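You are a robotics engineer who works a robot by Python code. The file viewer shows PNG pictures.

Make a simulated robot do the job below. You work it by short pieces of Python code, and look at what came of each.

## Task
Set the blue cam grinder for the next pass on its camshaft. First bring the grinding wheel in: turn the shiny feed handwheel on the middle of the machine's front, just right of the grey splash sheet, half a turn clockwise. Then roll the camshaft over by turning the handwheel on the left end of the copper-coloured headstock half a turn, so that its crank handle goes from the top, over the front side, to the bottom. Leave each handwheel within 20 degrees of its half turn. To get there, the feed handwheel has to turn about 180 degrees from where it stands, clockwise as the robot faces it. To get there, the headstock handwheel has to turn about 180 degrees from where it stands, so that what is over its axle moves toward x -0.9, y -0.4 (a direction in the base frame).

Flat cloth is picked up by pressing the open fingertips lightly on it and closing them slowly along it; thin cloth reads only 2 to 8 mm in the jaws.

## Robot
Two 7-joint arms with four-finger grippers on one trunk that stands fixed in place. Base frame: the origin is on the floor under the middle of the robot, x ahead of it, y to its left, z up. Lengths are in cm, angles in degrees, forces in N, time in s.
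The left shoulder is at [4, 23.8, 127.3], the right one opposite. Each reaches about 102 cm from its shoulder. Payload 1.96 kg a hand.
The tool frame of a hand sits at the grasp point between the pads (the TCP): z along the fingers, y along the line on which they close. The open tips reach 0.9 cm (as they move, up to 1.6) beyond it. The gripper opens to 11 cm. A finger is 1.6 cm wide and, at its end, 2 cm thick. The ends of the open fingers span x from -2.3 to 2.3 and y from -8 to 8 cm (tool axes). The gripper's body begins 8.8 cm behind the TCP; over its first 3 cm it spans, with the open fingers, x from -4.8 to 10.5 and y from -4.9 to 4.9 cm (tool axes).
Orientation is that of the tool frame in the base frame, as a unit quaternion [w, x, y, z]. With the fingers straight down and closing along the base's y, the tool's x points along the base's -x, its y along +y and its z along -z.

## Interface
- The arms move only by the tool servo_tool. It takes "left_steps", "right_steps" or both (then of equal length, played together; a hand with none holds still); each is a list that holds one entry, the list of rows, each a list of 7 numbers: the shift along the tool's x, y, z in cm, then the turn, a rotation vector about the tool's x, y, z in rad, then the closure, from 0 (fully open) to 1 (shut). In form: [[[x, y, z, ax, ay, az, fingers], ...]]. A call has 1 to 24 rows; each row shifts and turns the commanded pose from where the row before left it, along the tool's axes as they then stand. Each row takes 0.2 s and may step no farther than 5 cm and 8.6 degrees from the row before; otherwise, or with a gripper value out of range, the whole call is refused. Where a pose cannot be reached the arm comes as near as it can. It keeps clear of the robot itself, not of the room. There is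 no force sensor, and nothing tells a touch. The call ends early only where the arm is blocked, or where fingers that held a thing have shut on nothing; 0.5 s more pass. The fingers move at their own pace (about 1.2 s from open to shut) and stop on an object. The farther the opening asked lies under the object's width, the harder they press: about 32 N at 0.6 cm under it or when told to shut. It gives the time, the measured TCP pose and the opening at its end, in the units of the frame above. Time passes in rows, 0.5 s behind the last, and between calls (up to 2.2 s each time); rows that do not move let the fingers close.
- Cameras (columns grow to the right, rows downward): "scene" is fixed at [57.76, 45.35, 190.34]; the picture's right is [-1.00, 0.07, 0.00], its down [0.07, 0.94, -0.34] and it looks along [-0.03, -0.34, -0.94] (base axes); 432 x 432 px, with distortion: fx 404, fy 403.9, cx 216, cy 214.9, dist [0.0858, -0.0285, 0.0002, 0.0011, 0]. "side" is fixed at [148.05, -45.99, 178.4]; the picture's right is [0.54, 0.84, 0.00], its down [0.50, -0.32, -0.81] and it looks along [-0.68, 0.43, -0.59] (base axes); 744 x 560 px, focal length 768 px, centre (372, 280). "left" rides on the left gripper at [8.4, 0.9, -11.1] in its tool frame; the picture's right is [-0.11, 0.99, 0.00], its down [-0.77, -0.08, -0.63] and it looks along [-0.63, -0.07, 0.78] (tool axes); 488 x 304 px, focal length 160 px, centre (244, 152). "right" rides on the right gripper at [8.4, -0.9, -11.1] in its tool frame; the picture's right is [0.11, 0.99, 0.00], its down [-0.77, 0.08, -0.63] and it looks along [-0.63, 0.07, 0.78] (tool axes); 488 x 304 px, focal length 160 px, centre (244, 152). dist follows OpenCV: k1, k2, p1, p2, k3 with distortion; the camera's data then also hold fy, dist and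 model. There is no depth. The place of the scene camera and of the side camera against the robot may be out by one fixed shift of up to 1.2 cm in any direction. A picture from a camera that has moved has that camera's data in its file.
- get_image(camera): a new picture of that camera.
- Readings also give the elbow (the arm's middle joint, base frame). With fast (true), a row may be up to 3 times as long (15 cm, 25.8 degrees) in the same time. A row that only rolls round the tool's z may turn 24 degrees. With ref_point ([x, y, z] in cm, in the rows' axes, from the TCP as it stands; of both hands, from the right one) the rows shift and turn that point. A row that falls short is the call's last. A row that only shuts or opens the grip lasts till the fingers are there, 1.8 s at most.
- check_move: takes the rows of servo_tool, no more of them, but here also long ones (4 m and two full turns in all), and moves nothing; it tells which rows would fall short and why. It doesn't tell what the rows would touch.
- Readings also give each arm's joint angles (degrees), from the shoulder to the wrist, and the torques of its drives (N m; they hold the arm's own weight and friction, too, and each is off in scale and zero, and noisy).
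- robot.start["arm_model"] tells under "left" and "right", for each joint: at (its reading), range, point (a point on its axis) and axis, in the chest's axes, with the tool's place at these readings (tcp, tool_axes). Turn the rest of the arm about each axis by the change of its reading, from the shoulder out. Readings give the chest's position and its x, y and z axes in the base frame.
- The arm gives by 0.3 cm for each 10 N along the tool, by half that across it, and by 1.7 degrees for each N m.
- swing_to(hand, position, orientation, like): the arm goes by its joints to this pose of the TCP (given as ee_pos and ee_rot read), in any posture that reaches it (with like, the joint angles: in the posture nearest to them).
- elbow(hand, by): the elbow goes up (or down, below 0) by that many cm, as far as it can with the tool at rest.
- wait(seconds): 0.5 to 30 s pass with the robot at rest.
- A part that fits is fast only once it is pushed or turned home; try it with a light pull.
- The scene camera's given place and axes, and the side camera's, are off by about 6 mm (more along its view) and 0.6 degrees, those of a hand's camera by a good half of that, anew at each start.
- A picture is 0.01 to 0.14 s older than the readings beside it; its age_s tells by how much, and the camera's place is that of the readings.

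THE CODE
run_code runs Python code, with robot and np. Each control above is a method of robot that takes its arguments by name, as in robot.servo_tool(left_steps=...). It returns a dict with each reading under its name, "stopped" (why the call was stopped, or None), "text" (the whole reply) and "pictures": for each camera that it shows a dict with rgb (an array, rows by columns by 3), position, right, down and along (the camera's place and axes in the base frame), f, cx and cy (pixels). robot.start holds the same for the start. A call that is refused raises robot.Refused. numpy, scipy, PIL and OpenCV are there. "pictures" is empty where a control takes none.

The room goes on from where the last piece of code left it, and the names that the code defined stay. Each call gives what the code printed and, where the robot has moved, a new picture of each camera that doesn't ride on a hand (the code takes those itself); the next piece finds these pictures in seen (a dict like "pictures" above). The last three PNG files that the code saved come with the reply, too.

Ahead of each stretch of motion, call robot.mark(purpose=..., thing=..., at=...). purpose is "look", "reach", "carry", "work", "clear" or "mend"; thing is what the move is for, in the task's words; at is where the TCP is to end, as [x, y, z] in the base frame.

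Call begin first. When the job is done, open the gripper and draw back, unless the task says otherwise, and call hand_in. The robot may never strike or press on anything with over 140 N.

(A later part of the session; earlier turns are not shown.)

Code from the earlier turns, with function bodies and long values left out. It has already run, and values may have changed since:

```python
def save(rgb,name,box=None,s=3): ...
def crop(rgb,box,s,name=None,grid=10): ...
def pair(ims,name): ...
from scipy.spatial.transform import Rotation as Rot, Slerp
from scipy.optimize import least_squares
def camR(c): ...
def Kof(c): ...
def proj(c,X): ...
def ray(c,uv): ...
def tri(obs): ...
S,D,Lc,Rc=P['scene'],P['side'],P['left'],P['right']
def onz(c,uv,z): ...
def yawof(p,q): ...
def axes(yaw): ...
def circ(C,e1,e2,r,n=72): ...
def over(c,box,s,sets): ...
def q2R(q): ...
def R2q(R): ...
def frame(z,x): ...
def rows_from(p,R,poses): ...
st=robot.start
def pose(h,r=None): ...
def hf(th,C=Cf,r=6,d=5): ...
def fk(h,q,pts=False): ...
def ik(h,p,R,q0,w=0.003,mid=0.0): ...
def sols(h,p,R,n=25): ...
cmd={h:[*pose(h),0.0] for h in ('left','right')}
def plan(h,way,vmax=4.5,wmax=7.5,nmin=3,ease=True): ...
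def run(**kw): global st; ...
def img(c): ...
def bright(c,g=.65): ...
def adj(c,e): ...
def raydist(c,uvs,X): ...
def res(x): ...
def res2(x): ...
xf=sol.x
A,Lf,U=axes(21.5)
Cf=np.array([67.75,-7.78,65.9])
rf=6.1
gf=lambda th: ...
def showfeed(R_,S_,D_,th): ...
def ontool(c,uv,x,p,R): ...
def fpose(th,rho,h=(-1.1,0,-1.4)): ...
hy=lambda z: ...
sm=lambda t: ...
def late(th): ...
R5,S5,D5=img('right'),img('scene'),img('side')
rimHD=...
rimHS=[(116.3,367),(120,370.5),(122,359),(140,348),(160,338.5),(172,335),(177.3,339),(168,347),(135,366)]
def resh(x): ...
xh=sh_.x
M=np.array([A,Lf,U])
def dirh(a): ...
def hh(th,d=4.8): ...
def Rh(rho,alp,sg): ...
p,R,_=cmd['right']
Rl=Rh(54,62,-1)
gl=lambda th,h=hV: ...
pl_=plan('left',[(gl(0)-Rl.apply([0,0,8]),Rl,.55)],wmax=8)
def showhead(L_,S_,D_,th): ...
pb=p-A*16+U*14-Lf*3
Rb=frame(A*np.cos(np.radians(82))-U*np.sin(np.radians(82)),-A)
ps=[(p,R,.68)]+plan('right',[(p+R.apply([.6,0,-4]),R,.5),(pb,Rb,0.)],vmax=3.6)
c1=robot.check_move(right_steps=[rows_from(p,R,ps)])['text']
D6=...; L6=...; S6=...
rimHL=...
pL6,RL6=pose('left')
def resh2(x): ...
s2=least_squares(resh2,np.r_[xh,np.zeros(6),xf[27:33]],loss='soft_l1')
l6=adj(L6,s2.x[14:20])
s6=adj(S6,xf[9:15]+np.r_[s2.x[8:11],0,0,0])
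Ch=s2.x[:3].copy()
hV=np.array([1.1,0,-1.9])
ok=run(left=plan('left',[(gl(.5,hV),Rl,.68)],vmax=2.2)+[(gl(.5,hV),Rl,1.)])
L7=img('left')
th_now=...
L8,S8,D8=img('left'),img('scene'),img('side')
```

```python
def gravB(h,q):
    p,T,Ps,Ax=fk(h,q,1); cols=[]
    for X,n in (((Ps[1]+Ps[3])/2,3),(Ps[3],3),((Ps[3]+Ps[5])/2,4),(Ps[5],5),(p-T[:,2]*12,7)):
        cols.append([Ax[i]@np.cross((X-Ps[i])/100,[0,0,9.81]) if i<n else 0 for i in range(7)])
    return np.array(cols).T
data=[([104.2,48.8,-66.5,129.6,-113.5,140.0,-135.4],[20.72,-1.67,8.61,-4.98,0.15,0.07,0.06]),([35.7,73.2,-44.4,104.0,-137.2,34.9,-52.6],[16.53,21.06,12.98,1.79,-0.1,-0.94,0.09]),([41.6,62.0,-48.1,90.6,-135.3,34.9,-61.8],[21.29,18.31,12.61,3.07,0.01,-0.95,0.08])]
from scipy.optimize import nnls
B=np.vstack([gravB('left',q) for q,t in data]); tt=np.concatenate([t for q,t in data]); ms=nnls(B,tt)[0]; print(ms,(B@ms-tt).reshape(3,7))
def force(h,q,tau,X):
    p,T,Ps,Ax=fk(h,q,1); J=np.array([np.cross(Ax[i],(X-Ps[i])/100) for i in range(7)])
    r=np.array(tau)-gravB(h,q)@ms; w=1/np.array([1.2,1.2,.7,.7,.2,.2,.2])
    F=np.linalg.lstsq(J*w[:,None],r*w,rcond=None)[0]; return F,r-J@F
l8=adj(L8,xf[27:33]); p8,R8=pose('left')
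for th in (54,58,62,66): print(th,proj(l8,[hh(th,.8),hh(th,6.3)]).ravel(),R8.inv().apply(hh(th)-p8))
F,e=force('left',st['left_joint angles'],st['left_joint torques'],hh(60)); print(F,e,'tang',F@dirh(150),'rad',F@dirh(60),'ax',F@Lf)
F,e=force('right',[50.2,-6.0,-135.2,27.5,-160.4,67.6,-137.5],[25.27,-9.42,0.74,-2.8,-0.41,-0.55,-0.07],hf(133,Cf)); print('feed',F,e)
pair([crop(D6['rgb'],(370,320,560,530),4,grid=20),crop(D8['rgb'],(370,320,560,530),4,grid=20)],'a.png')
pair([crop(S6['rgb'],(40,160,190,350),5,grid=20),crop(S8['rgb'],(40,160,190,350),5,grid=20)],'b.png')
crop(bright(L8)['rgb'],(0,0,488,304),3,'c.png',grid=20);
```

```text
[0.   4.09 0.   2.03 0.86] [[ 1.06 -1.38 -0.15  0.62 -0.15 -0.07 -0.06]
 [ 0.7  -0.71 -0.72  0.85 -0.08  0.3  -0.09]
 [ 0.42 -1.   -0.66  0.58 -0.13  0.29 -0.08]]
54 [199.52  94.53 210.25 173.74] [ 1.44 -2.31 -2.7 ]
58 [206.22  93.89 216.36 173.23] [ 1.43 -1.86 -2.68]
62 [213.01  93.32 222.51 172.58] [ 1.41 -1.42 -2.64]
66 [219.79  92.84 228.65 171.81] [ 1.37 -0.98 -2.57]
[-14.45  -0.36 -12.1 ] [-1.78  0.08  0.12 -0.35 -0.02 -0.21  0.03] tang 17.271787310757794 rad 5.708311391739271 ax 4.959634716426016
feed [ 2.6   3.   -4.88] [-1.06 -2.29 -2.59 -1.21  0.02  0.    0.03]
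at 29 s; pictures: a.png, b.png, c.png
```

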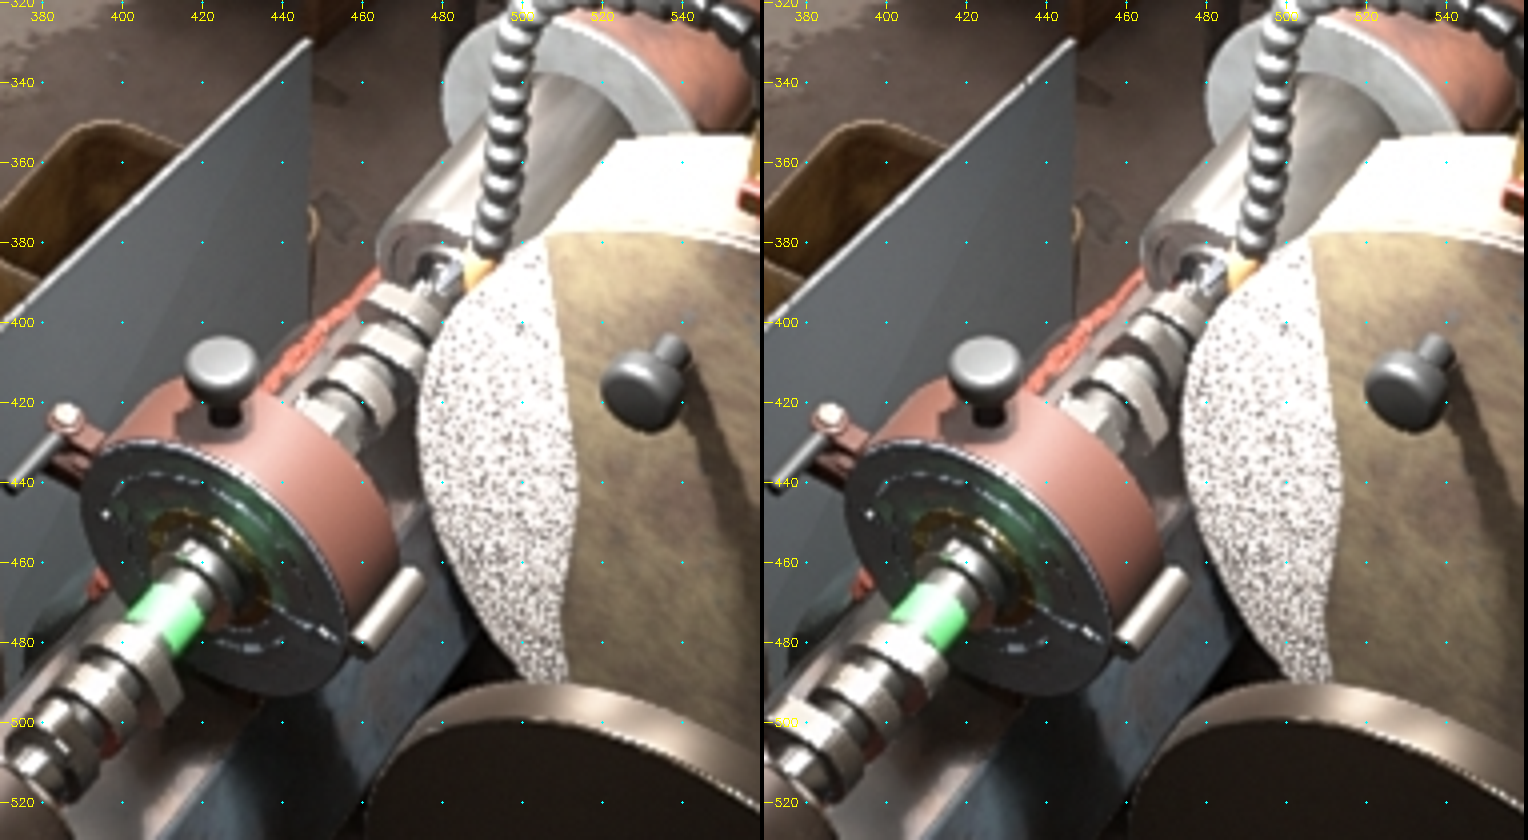

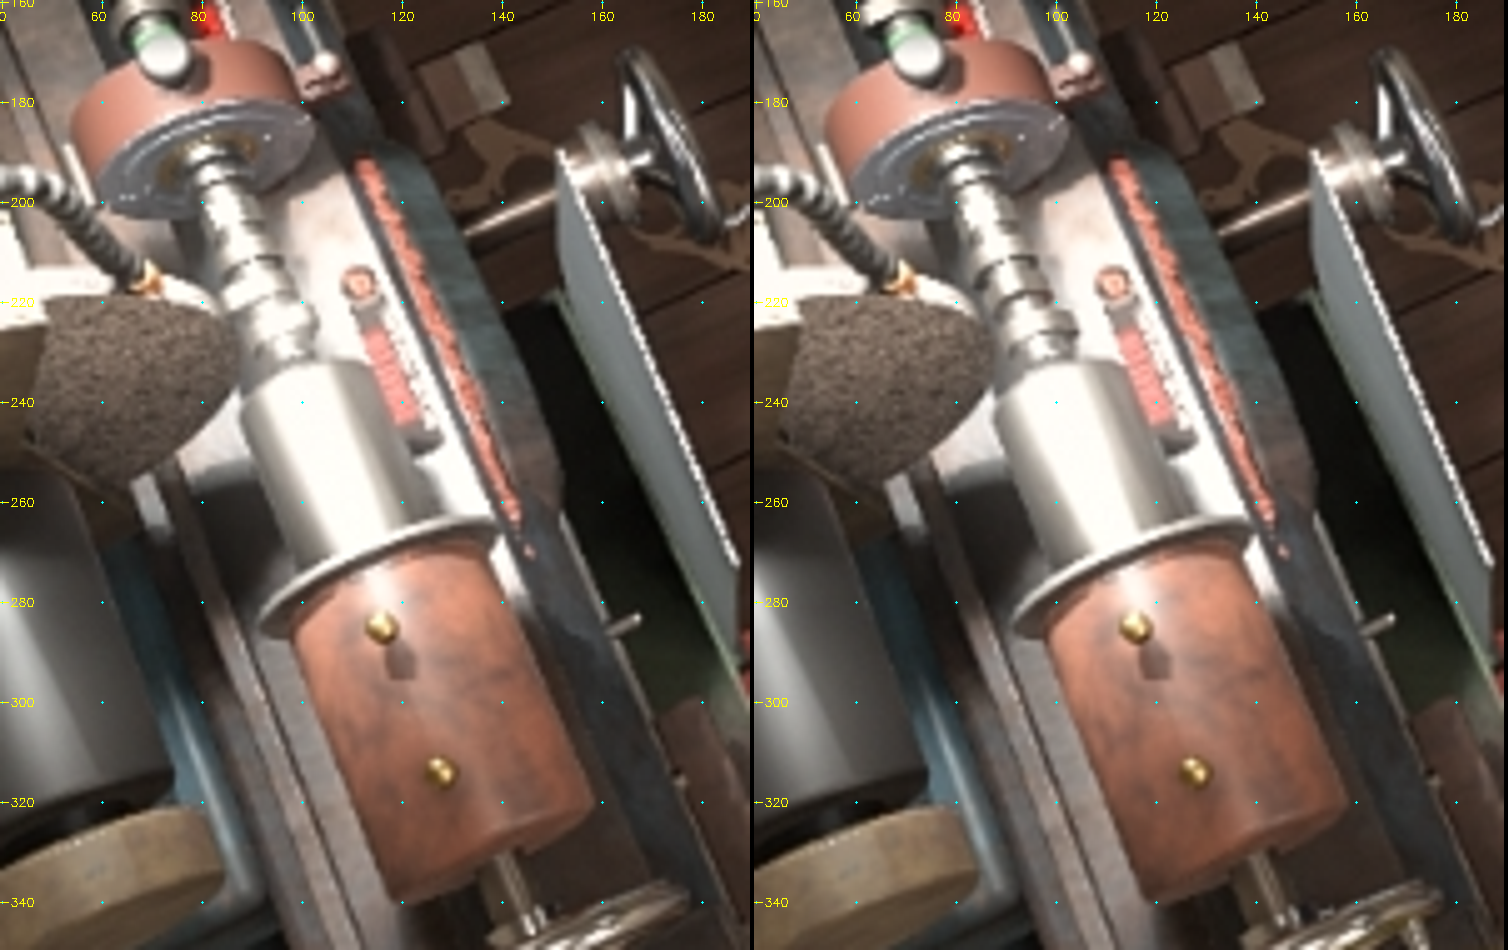

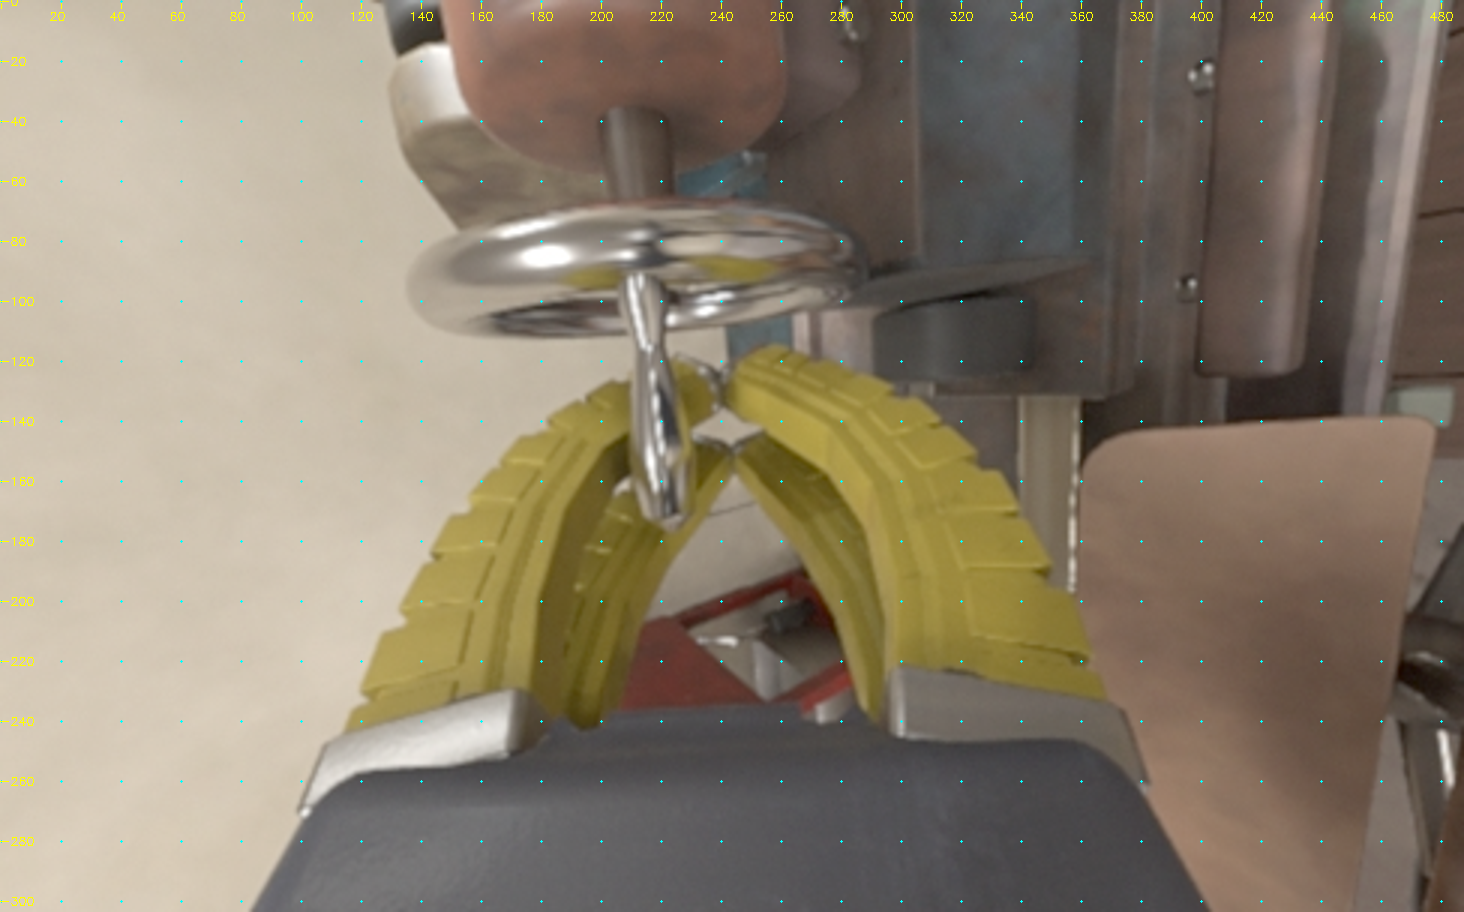

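```python
hc0=Rl.inv().apply(hh(61.5)-cmd['left'][0]); print(hc0)
hc1=np.array([1.35,-2.95,-4.3])
def hook(th):
    t=(th-61.5)/(104-61.5); R=Rh(54+16*t,62-2*t,-1)
    return hh(th)-R.apply(hc0+(hc1-hc0)*t),R,1.
def rimpose(rho,alp=58,z=.3,g=1.):
    a=np.radians(alp); R=frame(-(Lf*np.cos(a)+dirh(rho)*np.sin(a)),dirh(rho+90))
    return Ch+6.4*dirh(rho)-R.apply([0,0,z]),R,g
w=[hook(t) for t in (70,80,90,104)]
print(robot.check_move(left_steps=[rows_from(*cmd['left'][:2],w)])['text'])
print(robot.check_move(left_steps=[rows_from(*cmd['left'][:2],w+[(w[-1][0]+Lf*3+dirh(70)*5,w[-1][1],.6),rimpose(0,z=5)]+[rimpose(r) for r in range(0,91,10)])])['text'])
robot.mark(purpose='work',thing='headstock handwheel',at=hook(104)[0].tolist())
run(left=[hook(t) for t in (64,69,74,78,80)])
F,e=force('left',st['left_joint angles'],st['left_joint torques'],hh(80)); print(F,'tang',F@dirh(170),'rad',F@dirh(80),'ax',F@Lf)
L9,S9,D9=img('left'),img('scene'),img('side'); showhead(L9,S9,D9,80)
```

```text
[ 1.5  -2.46 -2.66]
every row is in reach
left hand would fall short: row 6, 7, 8 (row 6: joint 7 at its end (1 is at the shoulder); short by 2.0 cm and 9.0 degrees; another posture of the arm reaches the last pose)
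left t 30.6 pos [67.98 46.02 89.92] err [0.48 0.3  0.98] rot err [-0.21  0.52  0.14] gap 0.68 
  q [19.8, 57.6, -32.9, 96.4, -156.4, 27.0, -50.0] tau [3.0, 17.08, 0.92, 3.02, 0.62, 1.39, -0.26] stopped None
[-13.07  -2.5  -14.62] tang 16.668337691433024 rad 10.342816510135739 ax 2.4616770611431518
at 31 s; pictures: scene, side, a.png, b.png
```

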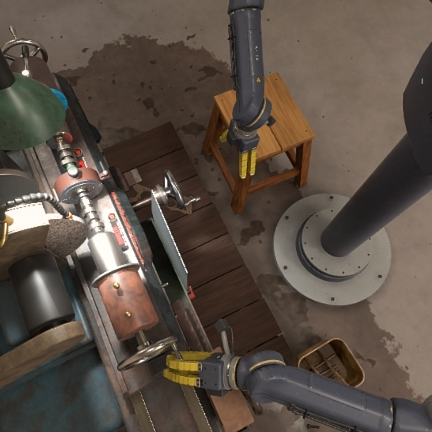

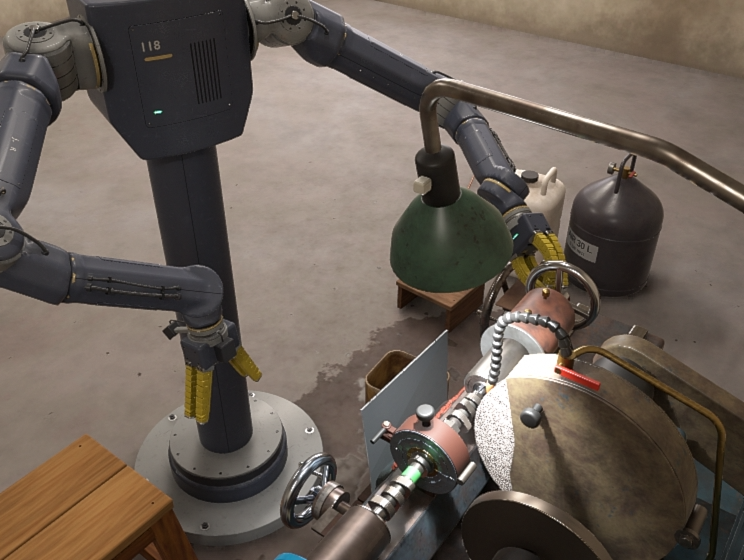

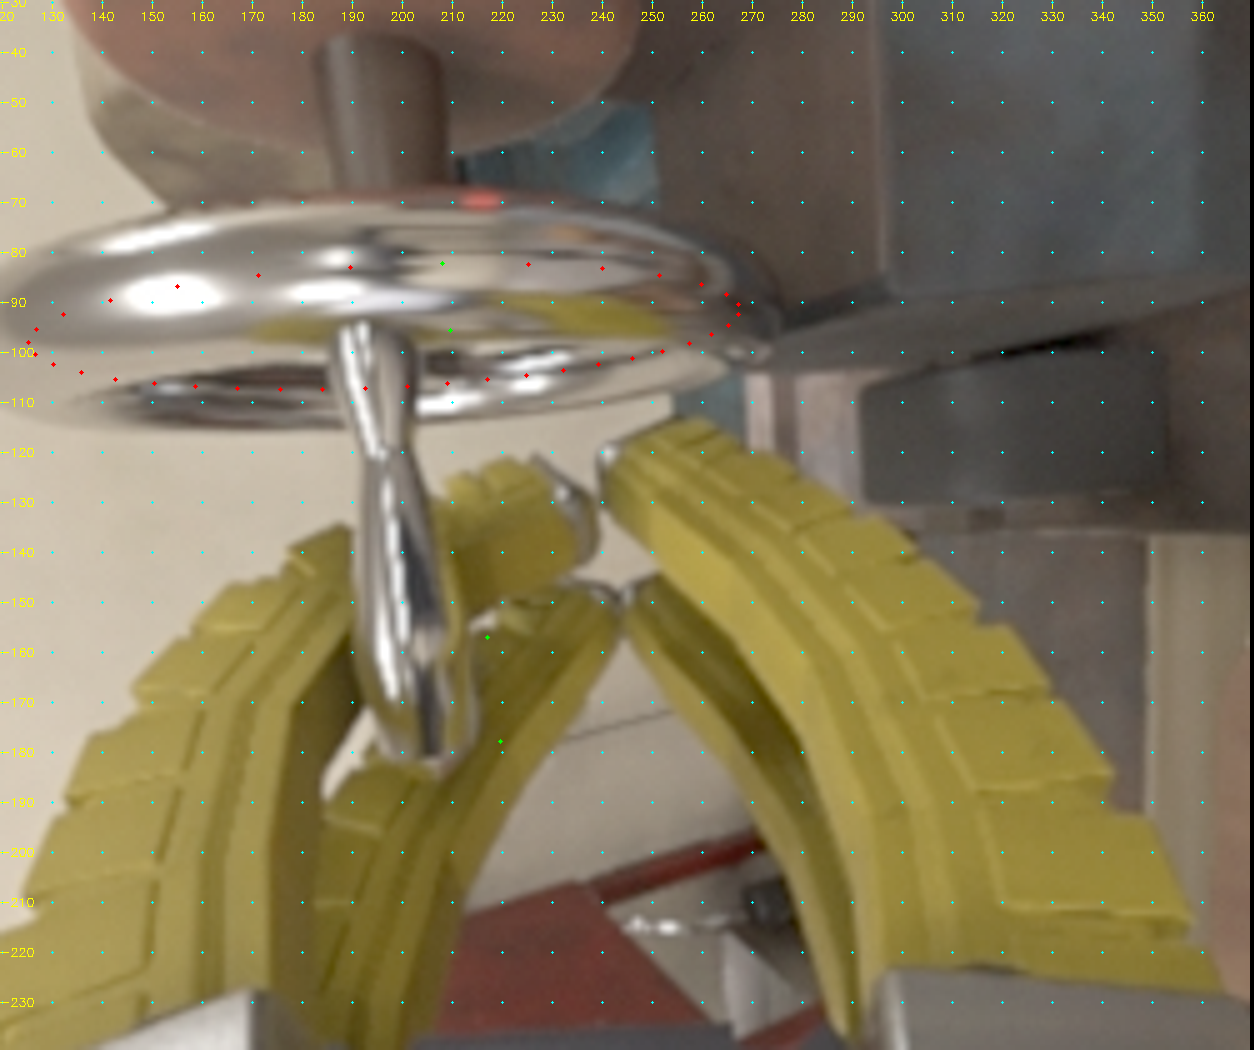

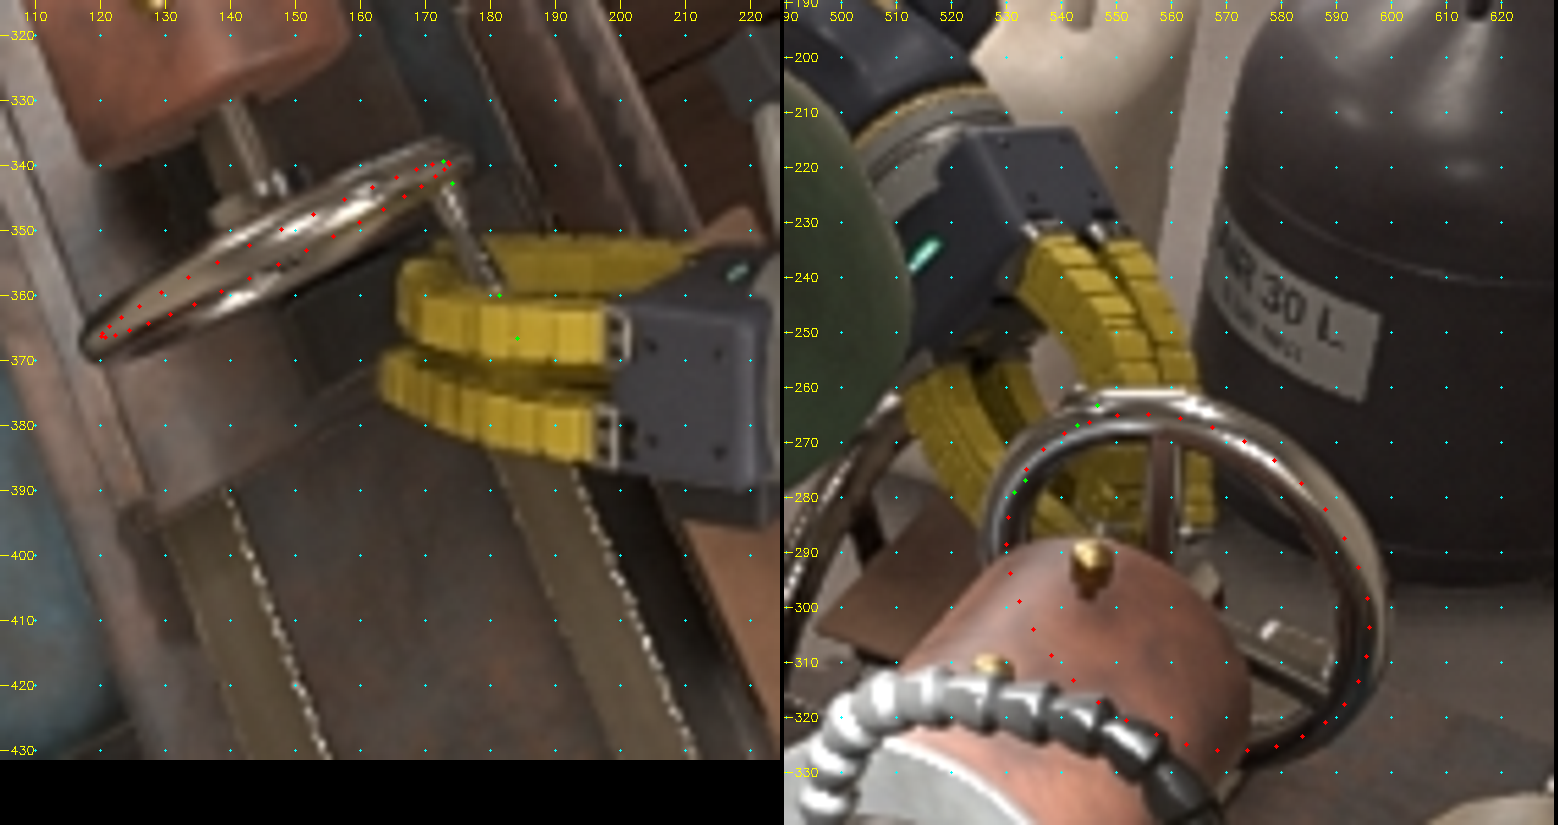

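```python
def rimpose(rho,alp=58,z=.3,g=1.):
    a=np.radians(alp); R=frame(-(Lf*np.cos(a)+dirh(rho)*np.sin(a)),-dirh(rho+90))
    return Ch+6.4*dirh(rho)-R.apply([0,0,z]),R,g
run(left=[hook(t) for t in (83,88,94,100,104,106)])
F,e=force('left',st['left_joint angles'],st['left_joint torques'],hh(96)); print(F,'tang',F@dirh(186),'rad',F@dirh(96),'ax',F@Lf)
L10,S10,D10=img('left'),img('scene'),img('side'); showhead(L10,S10,D10,96)
l=adj(L10,xf[27:33]); p8,R8=pose('left')
for th in (86,90,94,98,102): print(th,proj(l,[hh(th,.8),hh(th,6.3)]).ravel(),R8.inv().apply(hh(th)-p8))
w=cmd['left']
for alp in (45,55,65):
    print(alp,robot.check_move(left_steps=[rows_from(*cmd['left'][:2],[(w[0]+Lf*3+dirh(70)*5,w[1],.6),rimpose(0,alp,z=5)]+[rimpose(r,alp) for r in range(-10,101,10)])])['text'])
```

```text
left t 32.5 pos [69.36 45.91 87.08] err [0.24 0.26 1.18] rot err [-0.41  0.94 -0.31] gap 0.65 
  q [14.4, 48.7, -24.1, 88.9, -152.4, 15.5, -63.9] tau [3.57, 14.02, -0.97, 2.12, 0.21, 1.36, -0.31] stopped None
[ -8.62  -4.62 -17.76] tang 16.647774656588965 rad 11.517597944796835 ax -1.1440306120736958
86 [162.63  99.69 178.24 195.47] [ 1.97 -3.67 -5.09]
90 [171.46  99.3  186.14 194.01] [ 1.9  -3.24 -4.97]
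94 [180.13  99.03 193.87 192.4 ] [ 1.81 -2.83 -4.82]
98 [188.5   98.87 201.31 190.67] [ 1.71 -2.43 -4.65]
102 [196.48  98.83 208.4  188.85] [ 1.6  -2.04 -4.45]
45 every row is in reach
55 every row is in reach
65 left hand would fall short: row 2, 11, 12 (row 2: joint 5 at its end (1 is at the shoulder); short by 13.6 cm and 104.0 degrees; another posture of the arm reaches the last pose)
at 32 s; pictures: scene, side, a.png, b.png
```

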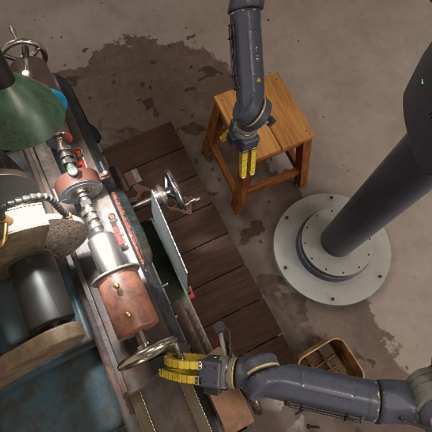

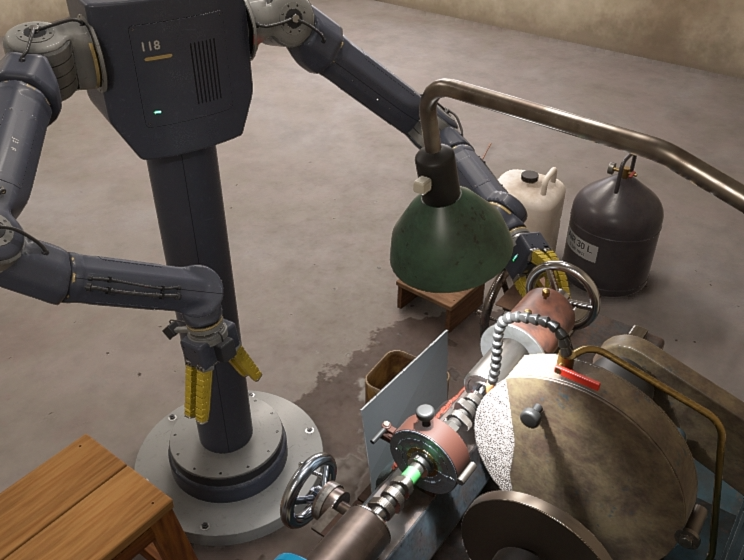

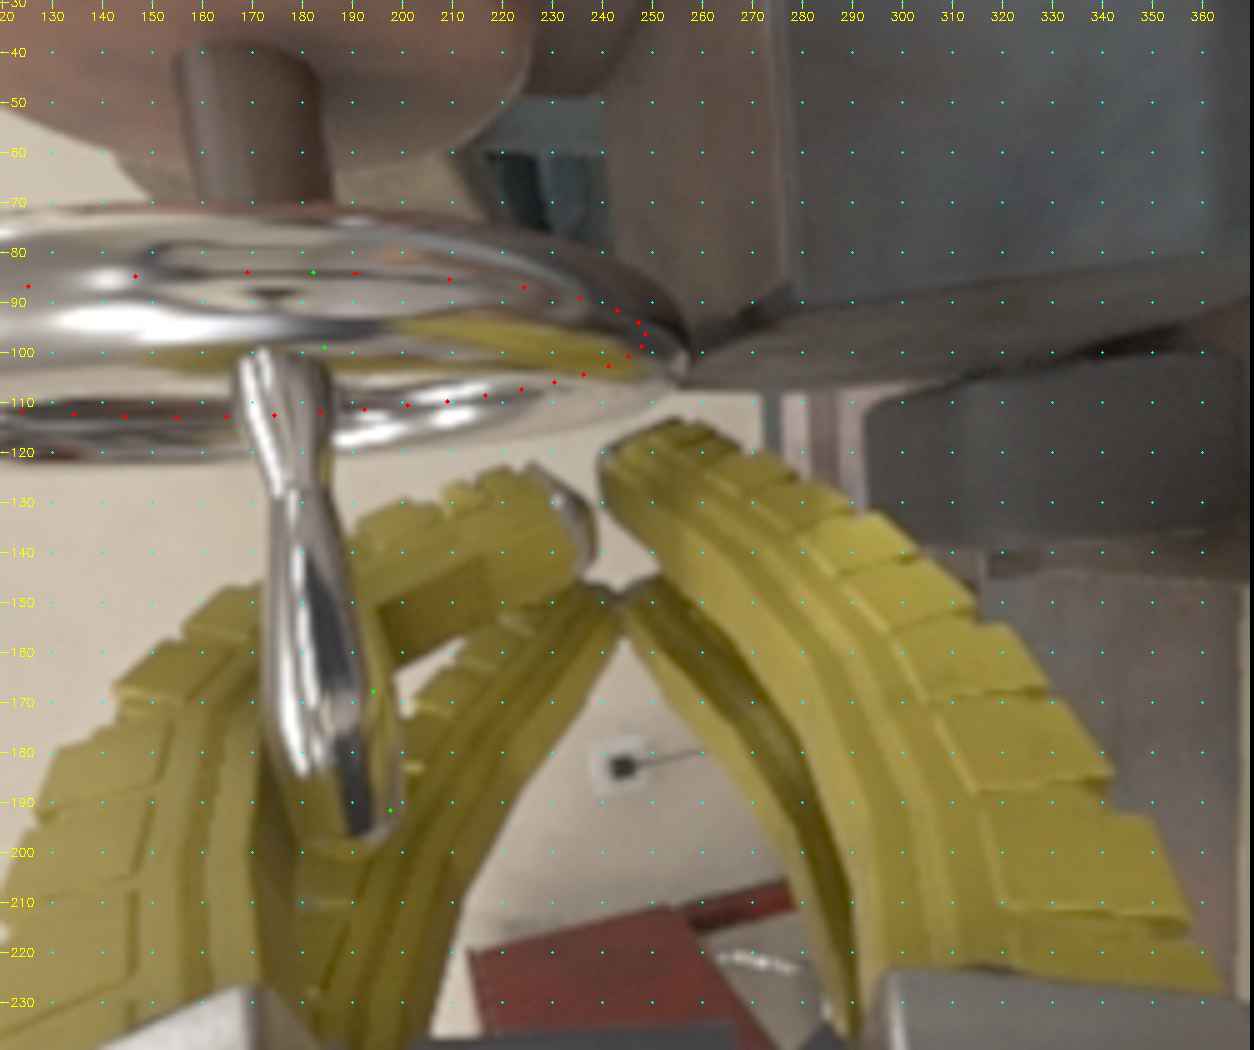

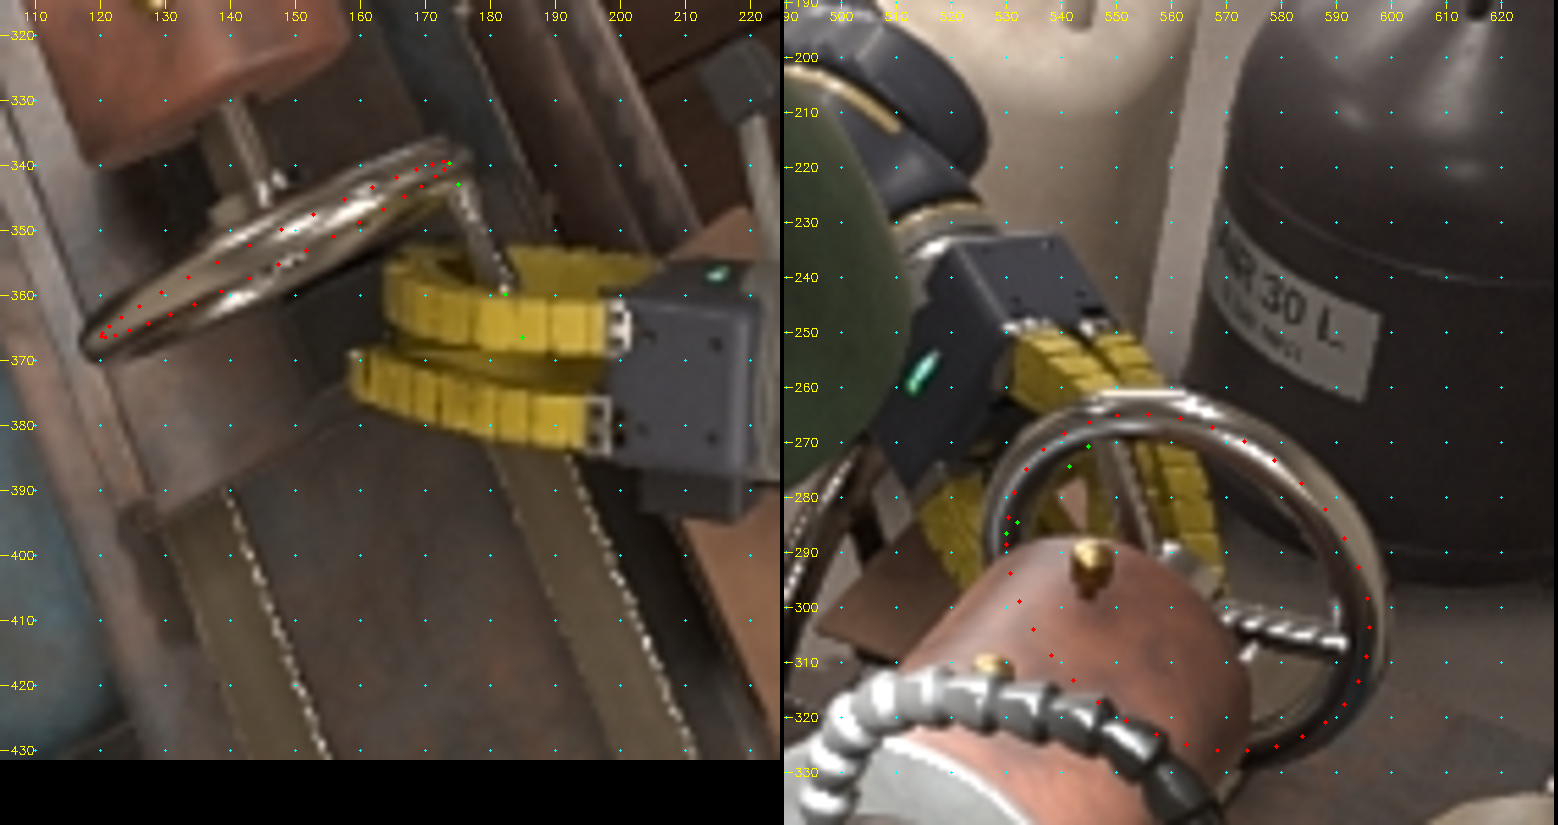

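```python
def fingerpts(g):
    gap=11*(1-g); out=[]
    for z,yi,k in ((1.3,1.0,1),(.5,0,1),(-1,.8,.85),(-3,1.85,.6),(-5,2.4,.35),(-8,2.4,0)):
        for x in (-2.3,-1.5,-.7,.7,1.5,2.3):
            for s in (-1,1):
                for dy in (0,1,2 if z<1 else 1): out.append((x,s*(yi+k*gap/2+dy),z))
    out+=[(x,y,z) for x in (-4.8,0,5,10.5) for y in (-4.9,0,4.9) for z in (-8.8,-12)]
    return np.array(out)
def clear(w,th):
    X=w[0]+w[1].apply(fingerpts(w[2])); rim=circ(Ch,U,A,6.4,90); H=np.array([hh(th,d) for d in np.arange(0,5.9,.3)])
    dm=lambda Y:np.linalg.norm(X[:,None]-Y[None],axis=2).min()
    return round(dm(rim)-.81,1),round(dm(H)-.7,1),round(X[:,2].min()-Ch[2],1)
p,R,_=cmd['left']; rho0=-5; alp=55
wa=(hh(92)-R.apply([1.9,-1.2,-4.7]),R,.6)
wb=(hh(92)-R.apply([2.6,0,1.8]),R,.6)
we=rimpose(rho0,alp,z=.2,g=.66)
c1=wb[0]+R.apply([-2,0,-7])+U*1; c2=we[0]-we[1].apply([0,0,11])
sl=Slerp([0,1],Rot.concatenate([R,we[1]])); print(np.degrees((R.inv()*we[1]).magnitude()))
n=18; arc=[]
for i in range(1,n+1):
    t=i/n; u=1-(1-t)**1.25
    arc.append(((1-u)**3*wb[0]+3*u*(1-u)**2*c1+3*u*u*(1-u)*c2+u**3*we[0],sl(np.clip((i-.6)/14.8,0,1)),.6+.06*t))
path=[((p+wa[0])/2,R,.6),wa]+[(wa[0]+(wb[0]-wa[0])*t,R,.6) for t in (.08,.2,.38,.65,1)]+arc
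q=np.array(st['left_joint angles'])
for w in path:
    q,e=ik('left',w[0],w[1],q); print(M@(w[0]-Ch),clear(w,92),q.round(0),round(e,1))
for r in range(5,100,15):
    w=rimpose(r,alp,.2,.86); q,e=ik('left',w[0],w[1],q); Ps=fk('left',q,1)[2]; print(r,clear(w,92+r-rho0-8),q.round(0),round(e,1),M@(Ps[5]-Ch),M@(Ps[3]-Ch))
print(robot.check_move(left_steps=[rows_from(p,R,path[1:])])['text'])
print(robot.check_move(left_steps=[rows_from(p,R,path[2::2]+[rimpose(r,alp,.2) for r in range(5,100,10)])])['text'])
X,e=tri([(adj(S5,xf[9:15]),(245,378)),(adj(Lc,xf[27:33]),(314,106.5))]); print('traverse top',M@(X-Ch),e)
```

```text
142.1812962608029
[-2.49  3.93 -4.53] (np.float64(1.2), np.float64(-0.3), np.float64(-9.2)) [  14.   48.  -23.   89. -153.   15.  -64.] 0.0
[-2.05  4.09 -3.01] (np.float64(0.7), np.float64(1.3), np.float64(-7.7)) [  15.   49.  -23.   90. -153.   17.  -64.] 0.0
[-2.42  4.4  -2.78] (np.float64(1.0), np.float64(1.4), np.float64(-7.5)) [  14.   50.  -23.   91. -153.   17.  -64.] 0.0
[-2.97  4.86 -2.44] (np.float64(1.5), np.float64(1.5), np.float64(-7.2)) [  13.   50.  -21.   92. -153.   18.  -63.] 0.0
[-3.79  5.56 -1.92] (np.float64(2.2), np.float64(1.5), np.float64(-6.6)) [  11.   51.  -20.   94. -154.   18.  -63.] 0.0
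[-5.03  6.6  -1.14] (np.float64(3.3), np.float64(1.3), np.float64(-5.9)) [   8.   53.  -17.   97. -154.   19.  -62.] 0.0
[-6.64  7.95 -0.14] (np.float64(4.5), np.float64(1.7), np.float64(-4.9)) [   4.   54.  -14.  100. -154.   19.  -61.] 0.0
[-7.38  8.87  0.55] (np.float64(5.6), np.float64(2.0), np.float64(-4.2)) [   2.   55.  -11.  103. -155.   24.  -59.] 0.0
[-7.69  9.46  1.45] (np.float64(6.1), np.float64(2.1), np.float64(-3.4)) [   2.   55.   -9.  106. -156.   34.  -55.] 0.0
[-7.63  9.77  2.5 ] (np.float64(6.2), np.float64(2.0), np.float64(-2.3)) [   5.   56.   -8.  108. -156.   45.  -50.] 0.0
[-7.28  9.82  3.63] (np.float64(5.8), np.float64(2.3), np.float64(-1.0)) [   9.   57.   -9.  109. -156.   55.  -46.] 0.0
[-6.7   9.65  4.79] (np.float64(5.3), np.float64(2.7), np.float64(0.4)) [  14.   57.  -11.  108. -154.   65.  -43.] 0.0
[-5.96  9.29  5.91] (np.float64(4.7), np.float64(3.2), np.float64(1.9)) [  21.   57.  -14.  106. -153.   74.  -41.] 0.0
[-5.12  8.78  6.94] (np.float64(4.1), np.float64(3.7), np.float64(3.3)) [  27.   56.  -17.  102. -151.   83.  -38.] 0.0
[-4.22  8.13  7.86] (np.float64(3.5), np.float64(4.5), np.float64(4.8)) [  34.   55.  -19.   98. -150.   90.  -36.] 0.0
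[-3.31  7.39  8.61] (np.float64(3.2), np.float64(5.6), np.float64(6.1)) [  40.   53.  -22.   93. -149.   97.  -34.] 0.0
[-2.44  6.57  9.18] (np.float64(3.0), np.float64(6.8), np.float64(6.6)) [  45.   51.  -24.   87. -148.  103.  -32.] 0.0
[-1.64  5.7   9.53] (np.float64(3.0), np.float64(7.7), np.float64(6.7)) [  49.   49.  -25.   80. -148.  108.  -30.] 0.0
[-0.93  4.79  9.66] (np.float64(2.8), np.float64(8.1), np.float64(6.5)) [  53.   46.  -26.   74. -147.  112.  -28.] 0.0
[-0.35  3.89  9.55] (np.float64(2.5), np.float64(7.7), np.float64(6.3)) [  56.   44.  -27.   66. -146.  116.  -26.] 0.0
[0.1  2.99 9.23] (np.float64(2.3), np.float64(7.2), np.float64(6.0)) [  59.   42.  -27.   59. -145.  119.  -24.] 0.0
[0.4  2.13 8.7 ] (np.float64(2.2), np.float64(6.6), np.float64(5.4)) [  61.   39.  -27.   52. -144.  121.  -22.] 0.0
[0.56 1.33 8.  ] (np.float64(1.6), np.float64(6.1), np.float64(4.5)) [  61.   38.  -26.   48. -144.  121.  -21.] 0.0
[0.61 0.63 7.22] (np.float64(1.1), np.float64(5.5), np.float64(3.7)) [  61.   37.  -26.   48. -144.  120.  -20.] 0.0
[0.57 0.11 6.54] (np.float64(0.8), np.float64(5.0), np.float64(3.1)) [  60.   37.  -26.   48. -144.  120.  -20.] 0.0
5 (np.float64(-0.3), np.float64(4.9), np.float64(3.7)) [  51.   39.  -18.   64. -145.  113.  -14.] 0.0 [-2.19 13.18 25.13] [-34.33  21.56  15.75]
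20 (np.float64(-0.3), np.float64(4.9), np.float64(2.9)) [  39.   39.   -9.   81. -147.  103.  -10.] 0.0 [-8.62 13.18 23.71] [-38.67  23.78  10.45]
35 (np.float64(-0.3), np.float64(4.9), np.float64(1.9)) [  28.   36.   -1.   93. -150.   91.  -10.] 0.0 [-14.47  13.18  20.67] [-43.39  24.38   5.55]
50 (np.float64(-0.3), np.float64(4.9), np.float64(0.8)) [  19.   32.    5.  100. -151.   77.  -15.] 0.0 [-19.32  13.18  16.22] [-48.53  23.49   1.  ]
65 (np.float64(-0.3), np.float64(4.9), np.float64(-0.4)) [  12.   26.   10.  103. -147.   60.  -24.] 0.0 [-22.86  13.18  10.66] [-53.56  21.64  -2.63]
80 (np.float64(-0.3), np.float64(4.9), np.float64(-2.8)) [   7.   22.   11.  100. -131.   41.  -40.] 0.0 [-24.84  13.18   4.39] [-57.36  20.38  -4.63]
95 (np.float64(-0.3), np.float64(4.9), np.float64(-6.5)) [   8.   13.   19.   92. -102.   38.  -85.] 0.0 [-25.13  13.18  -2.19] [-59.32  14.45  -6.71]
every row is in reach
every row is in reach
traverse top [-17.73  14.64  -9.4 ] [array([-0.8, -0.8]), array([ 0.7, -0.4])]
at 32 s; pictures: scene, side
```

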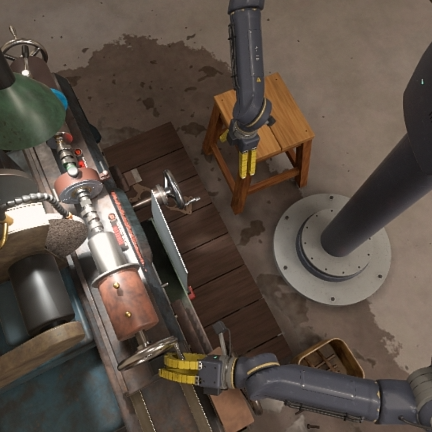

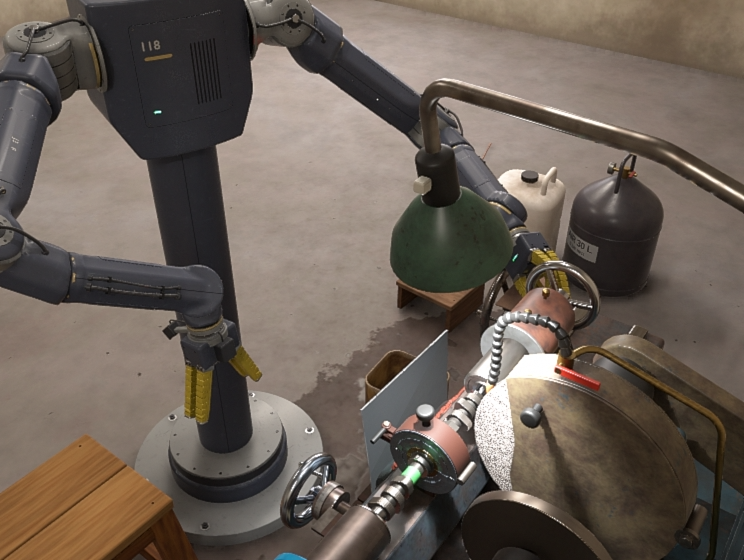

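```python
zg=-.2
wa=(hh(92)-R.apply([1.9,-1.2,-4.7])+Lf*.4,R,.6)
we=rimpose(rho0,alp,z=zg,g=.66); c2=we[0]-we[1].apply([0,0,11])
n=21; arc=[]
rt_=np.cumsum([.5]+[1]*16+[.7,.3,0,0]); rt_/=rt_[-1]
for i in range(1,n+1):
    t=i/n; u=1-(1-t)**1.25
    arc.append(((1-u)**3*wb[0]+3*u*(1-u)**2*c1+3*u*u*(1-u)*c2+u**3*we[0],sl(min(rt_[i-1],1)),.6+.06*t))
robot.mark(purpose='clear',thing='headstock handwheel crank handle',at=wb[0].tolist())
if run(left=[((p+wa[0])/2,R,.6),wa]+[(wa[0]+(wb[0]-wa[0])*t,R,.6) for t in (.1,.25,.45,.72,1)]):
    chk=robot.check_move(left_steps=[rows_from(*cmd['left'][:2],arc)])['text']; print(chk)
    if 'every row' in chk:
        robot.mark(purpose='reach',thing='headstock handwheel rim',at=we[0].tolist())
        run(left=arc+[(we[0],we[1],1.)])
L11,S11,D11=img('left'),img('scene'),img('side'); showhead(L11,S11,D11,92)
print(force('left',st['left_joint angles'],st['left_joint torques'],we[0]))
```

```text
left t 34.3 pos [64.11 48.22 91.88] err [-0.02  0.04  0.08] rot err [ 0.06 -0.1   0.27] gap 4.49 
  q [3.2, 52.0, -11.0, 100.6, -150.3, 21.2, -68.4] tau [13.48, 22.93, 10.31, 6.07, 0.01, -1.1, 0.07] stopped None
every row is in reach
left t 39.6 pos [73.58 43.64 97.96] err [-0.19  0.34 -0.19] rot err [0.15 0.35 0.55] gap 1.54 
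  q [60.9, 38.2, -30.8, 48.2, -137.9, 115.9, -16.7] tau [35.88, 7.5, 8.29, 9.11, 2.18, 0.52, -0.38] stopped None
(array([ 2.08, -4.03,  5.82]), array([-0.85,  1.03, -0.11, -0.1 ,  0.18, -0.1 , -0.38]))
at 40 s; pictures: scene, side, a.png, b.png
```

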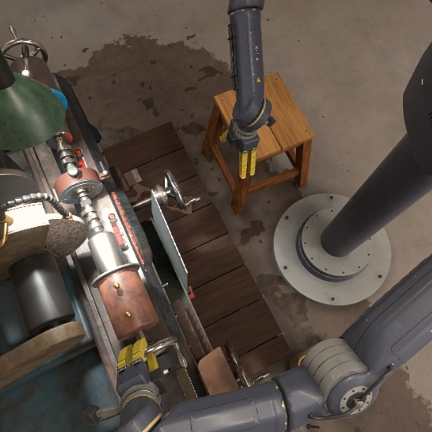

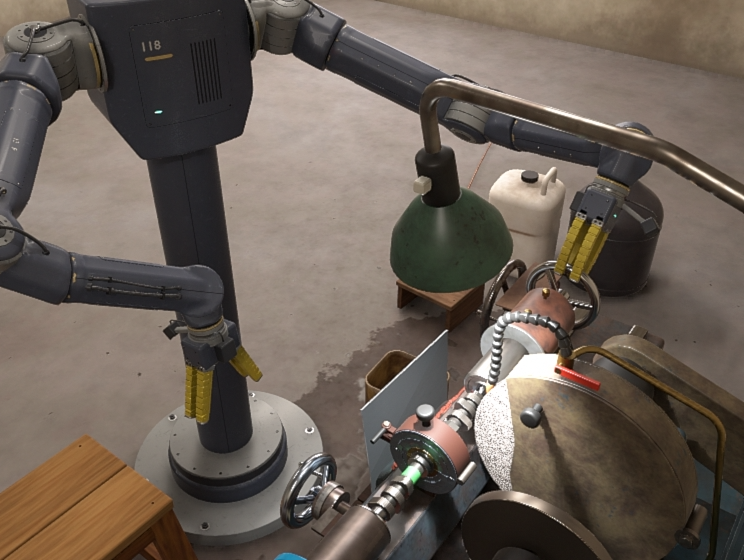

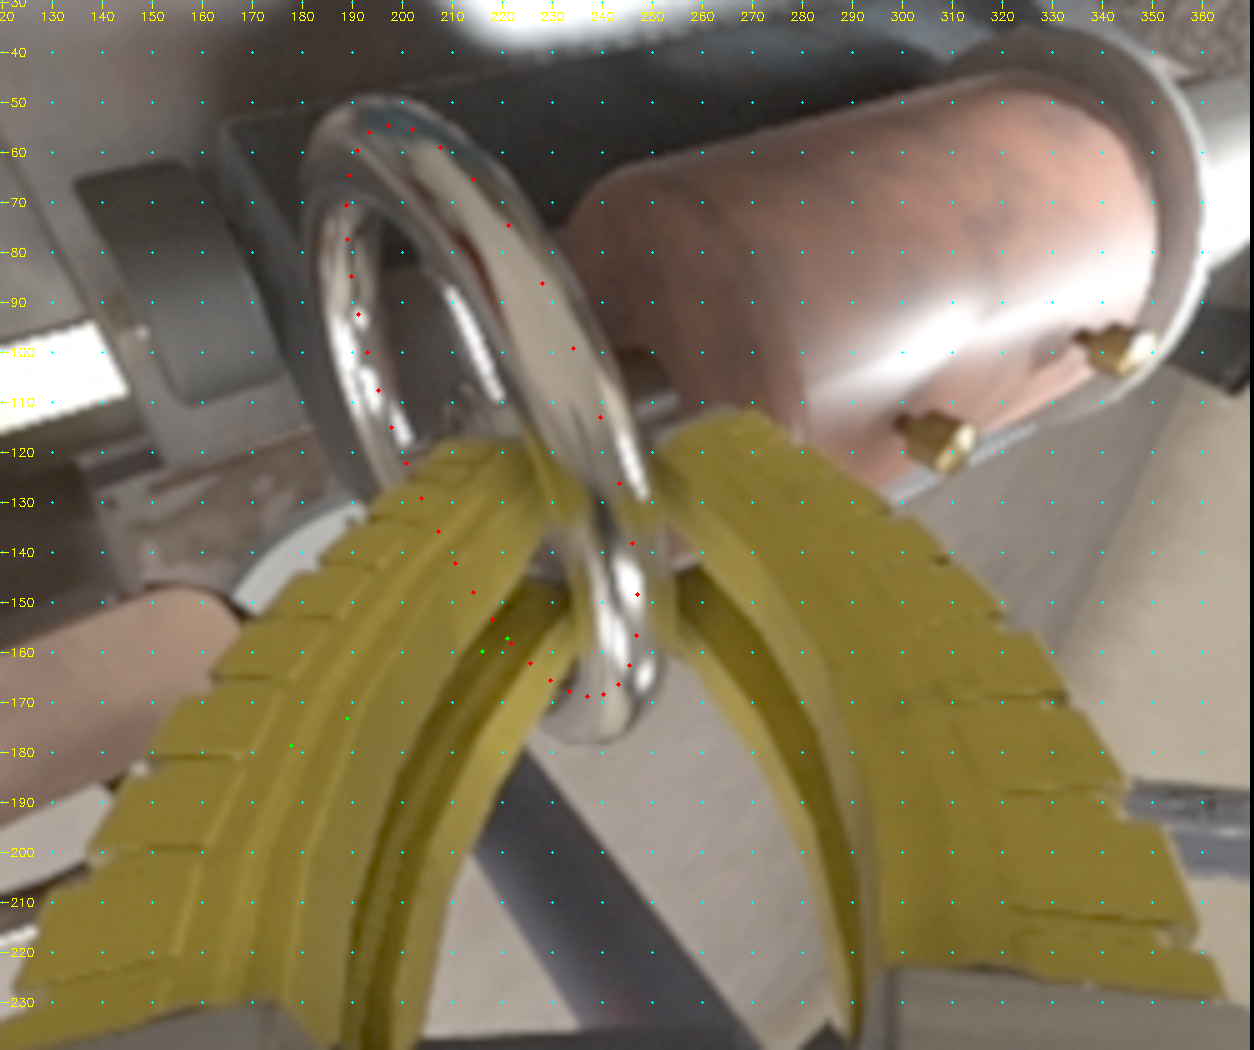

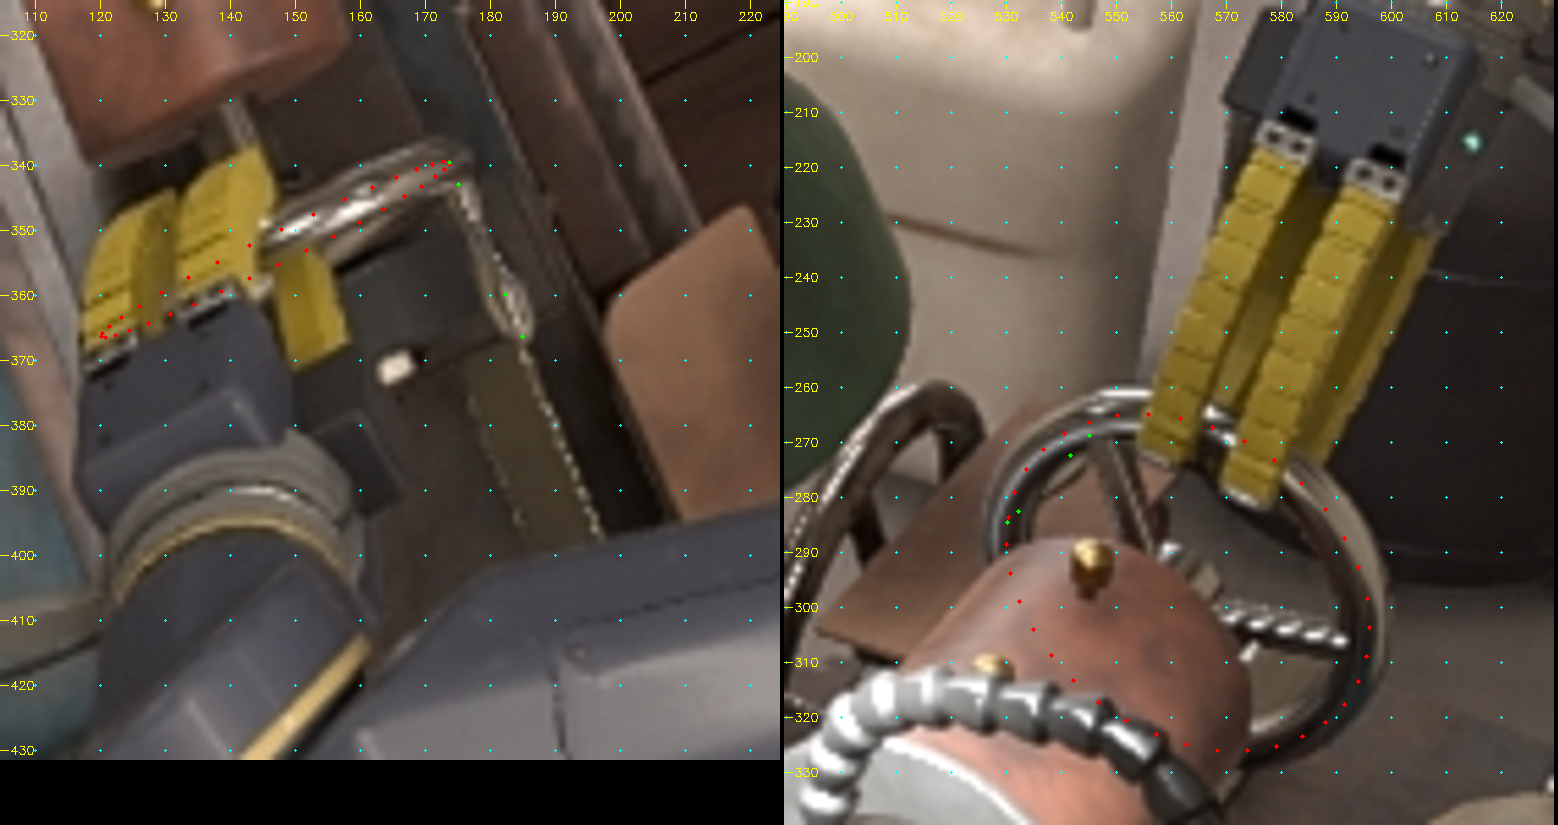

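```python
def rimturn(r,lead=.9):
    w=rimpose(r,alp,zg); return w[0]+dirh(r+90)*lead+Lf*.15,w[1],1.
ps=[rimturn(-5,.45),rimturn(-3,.8)]+[rimturn(r) for r in (1,7,13,19,25,31,37,43,49,55,61,67,73,78,82,84)]
chk=robot.check_move(left_steps=[rows_from(*cmd['left'][:2],ps)])['text']; print(chk)
if 'every row' in chk:
    robot.mark(purpose='work',thing='headstock handwheel',at=ps[-1][0].tolist())
    run(left=ps)
L12,S12,D12=img('left'),img('scene'),img('side'); showhead(L12,S12,D12,180)
F,e=force('left',st['left_joint angles'],st['left_joint torques'],pose('left')[0]); print('tang',F@dirh(174),'rad',F@dirh(84),'ax',F@Lf)
```

```text
every row is in reach
left t 43.6 pos [67.89 40.93 92.64] err [ 0.54 -0.01  0.94] rot err [-0.08 -0.66 -0.06] gap 1.23 
  q [6.5, 28.9, 2.4, 96.4, -120.8, 24.9, -38.3] tau [-2.79, 11.87, -0.77, 0.75, -0.24, 2.74, 0.12] stopped None
tang 20.326275524401726 rad 13.831181761343608 ax 5.315111181131992
at 44 s; pictures: scene, side, a.png, b.png
```

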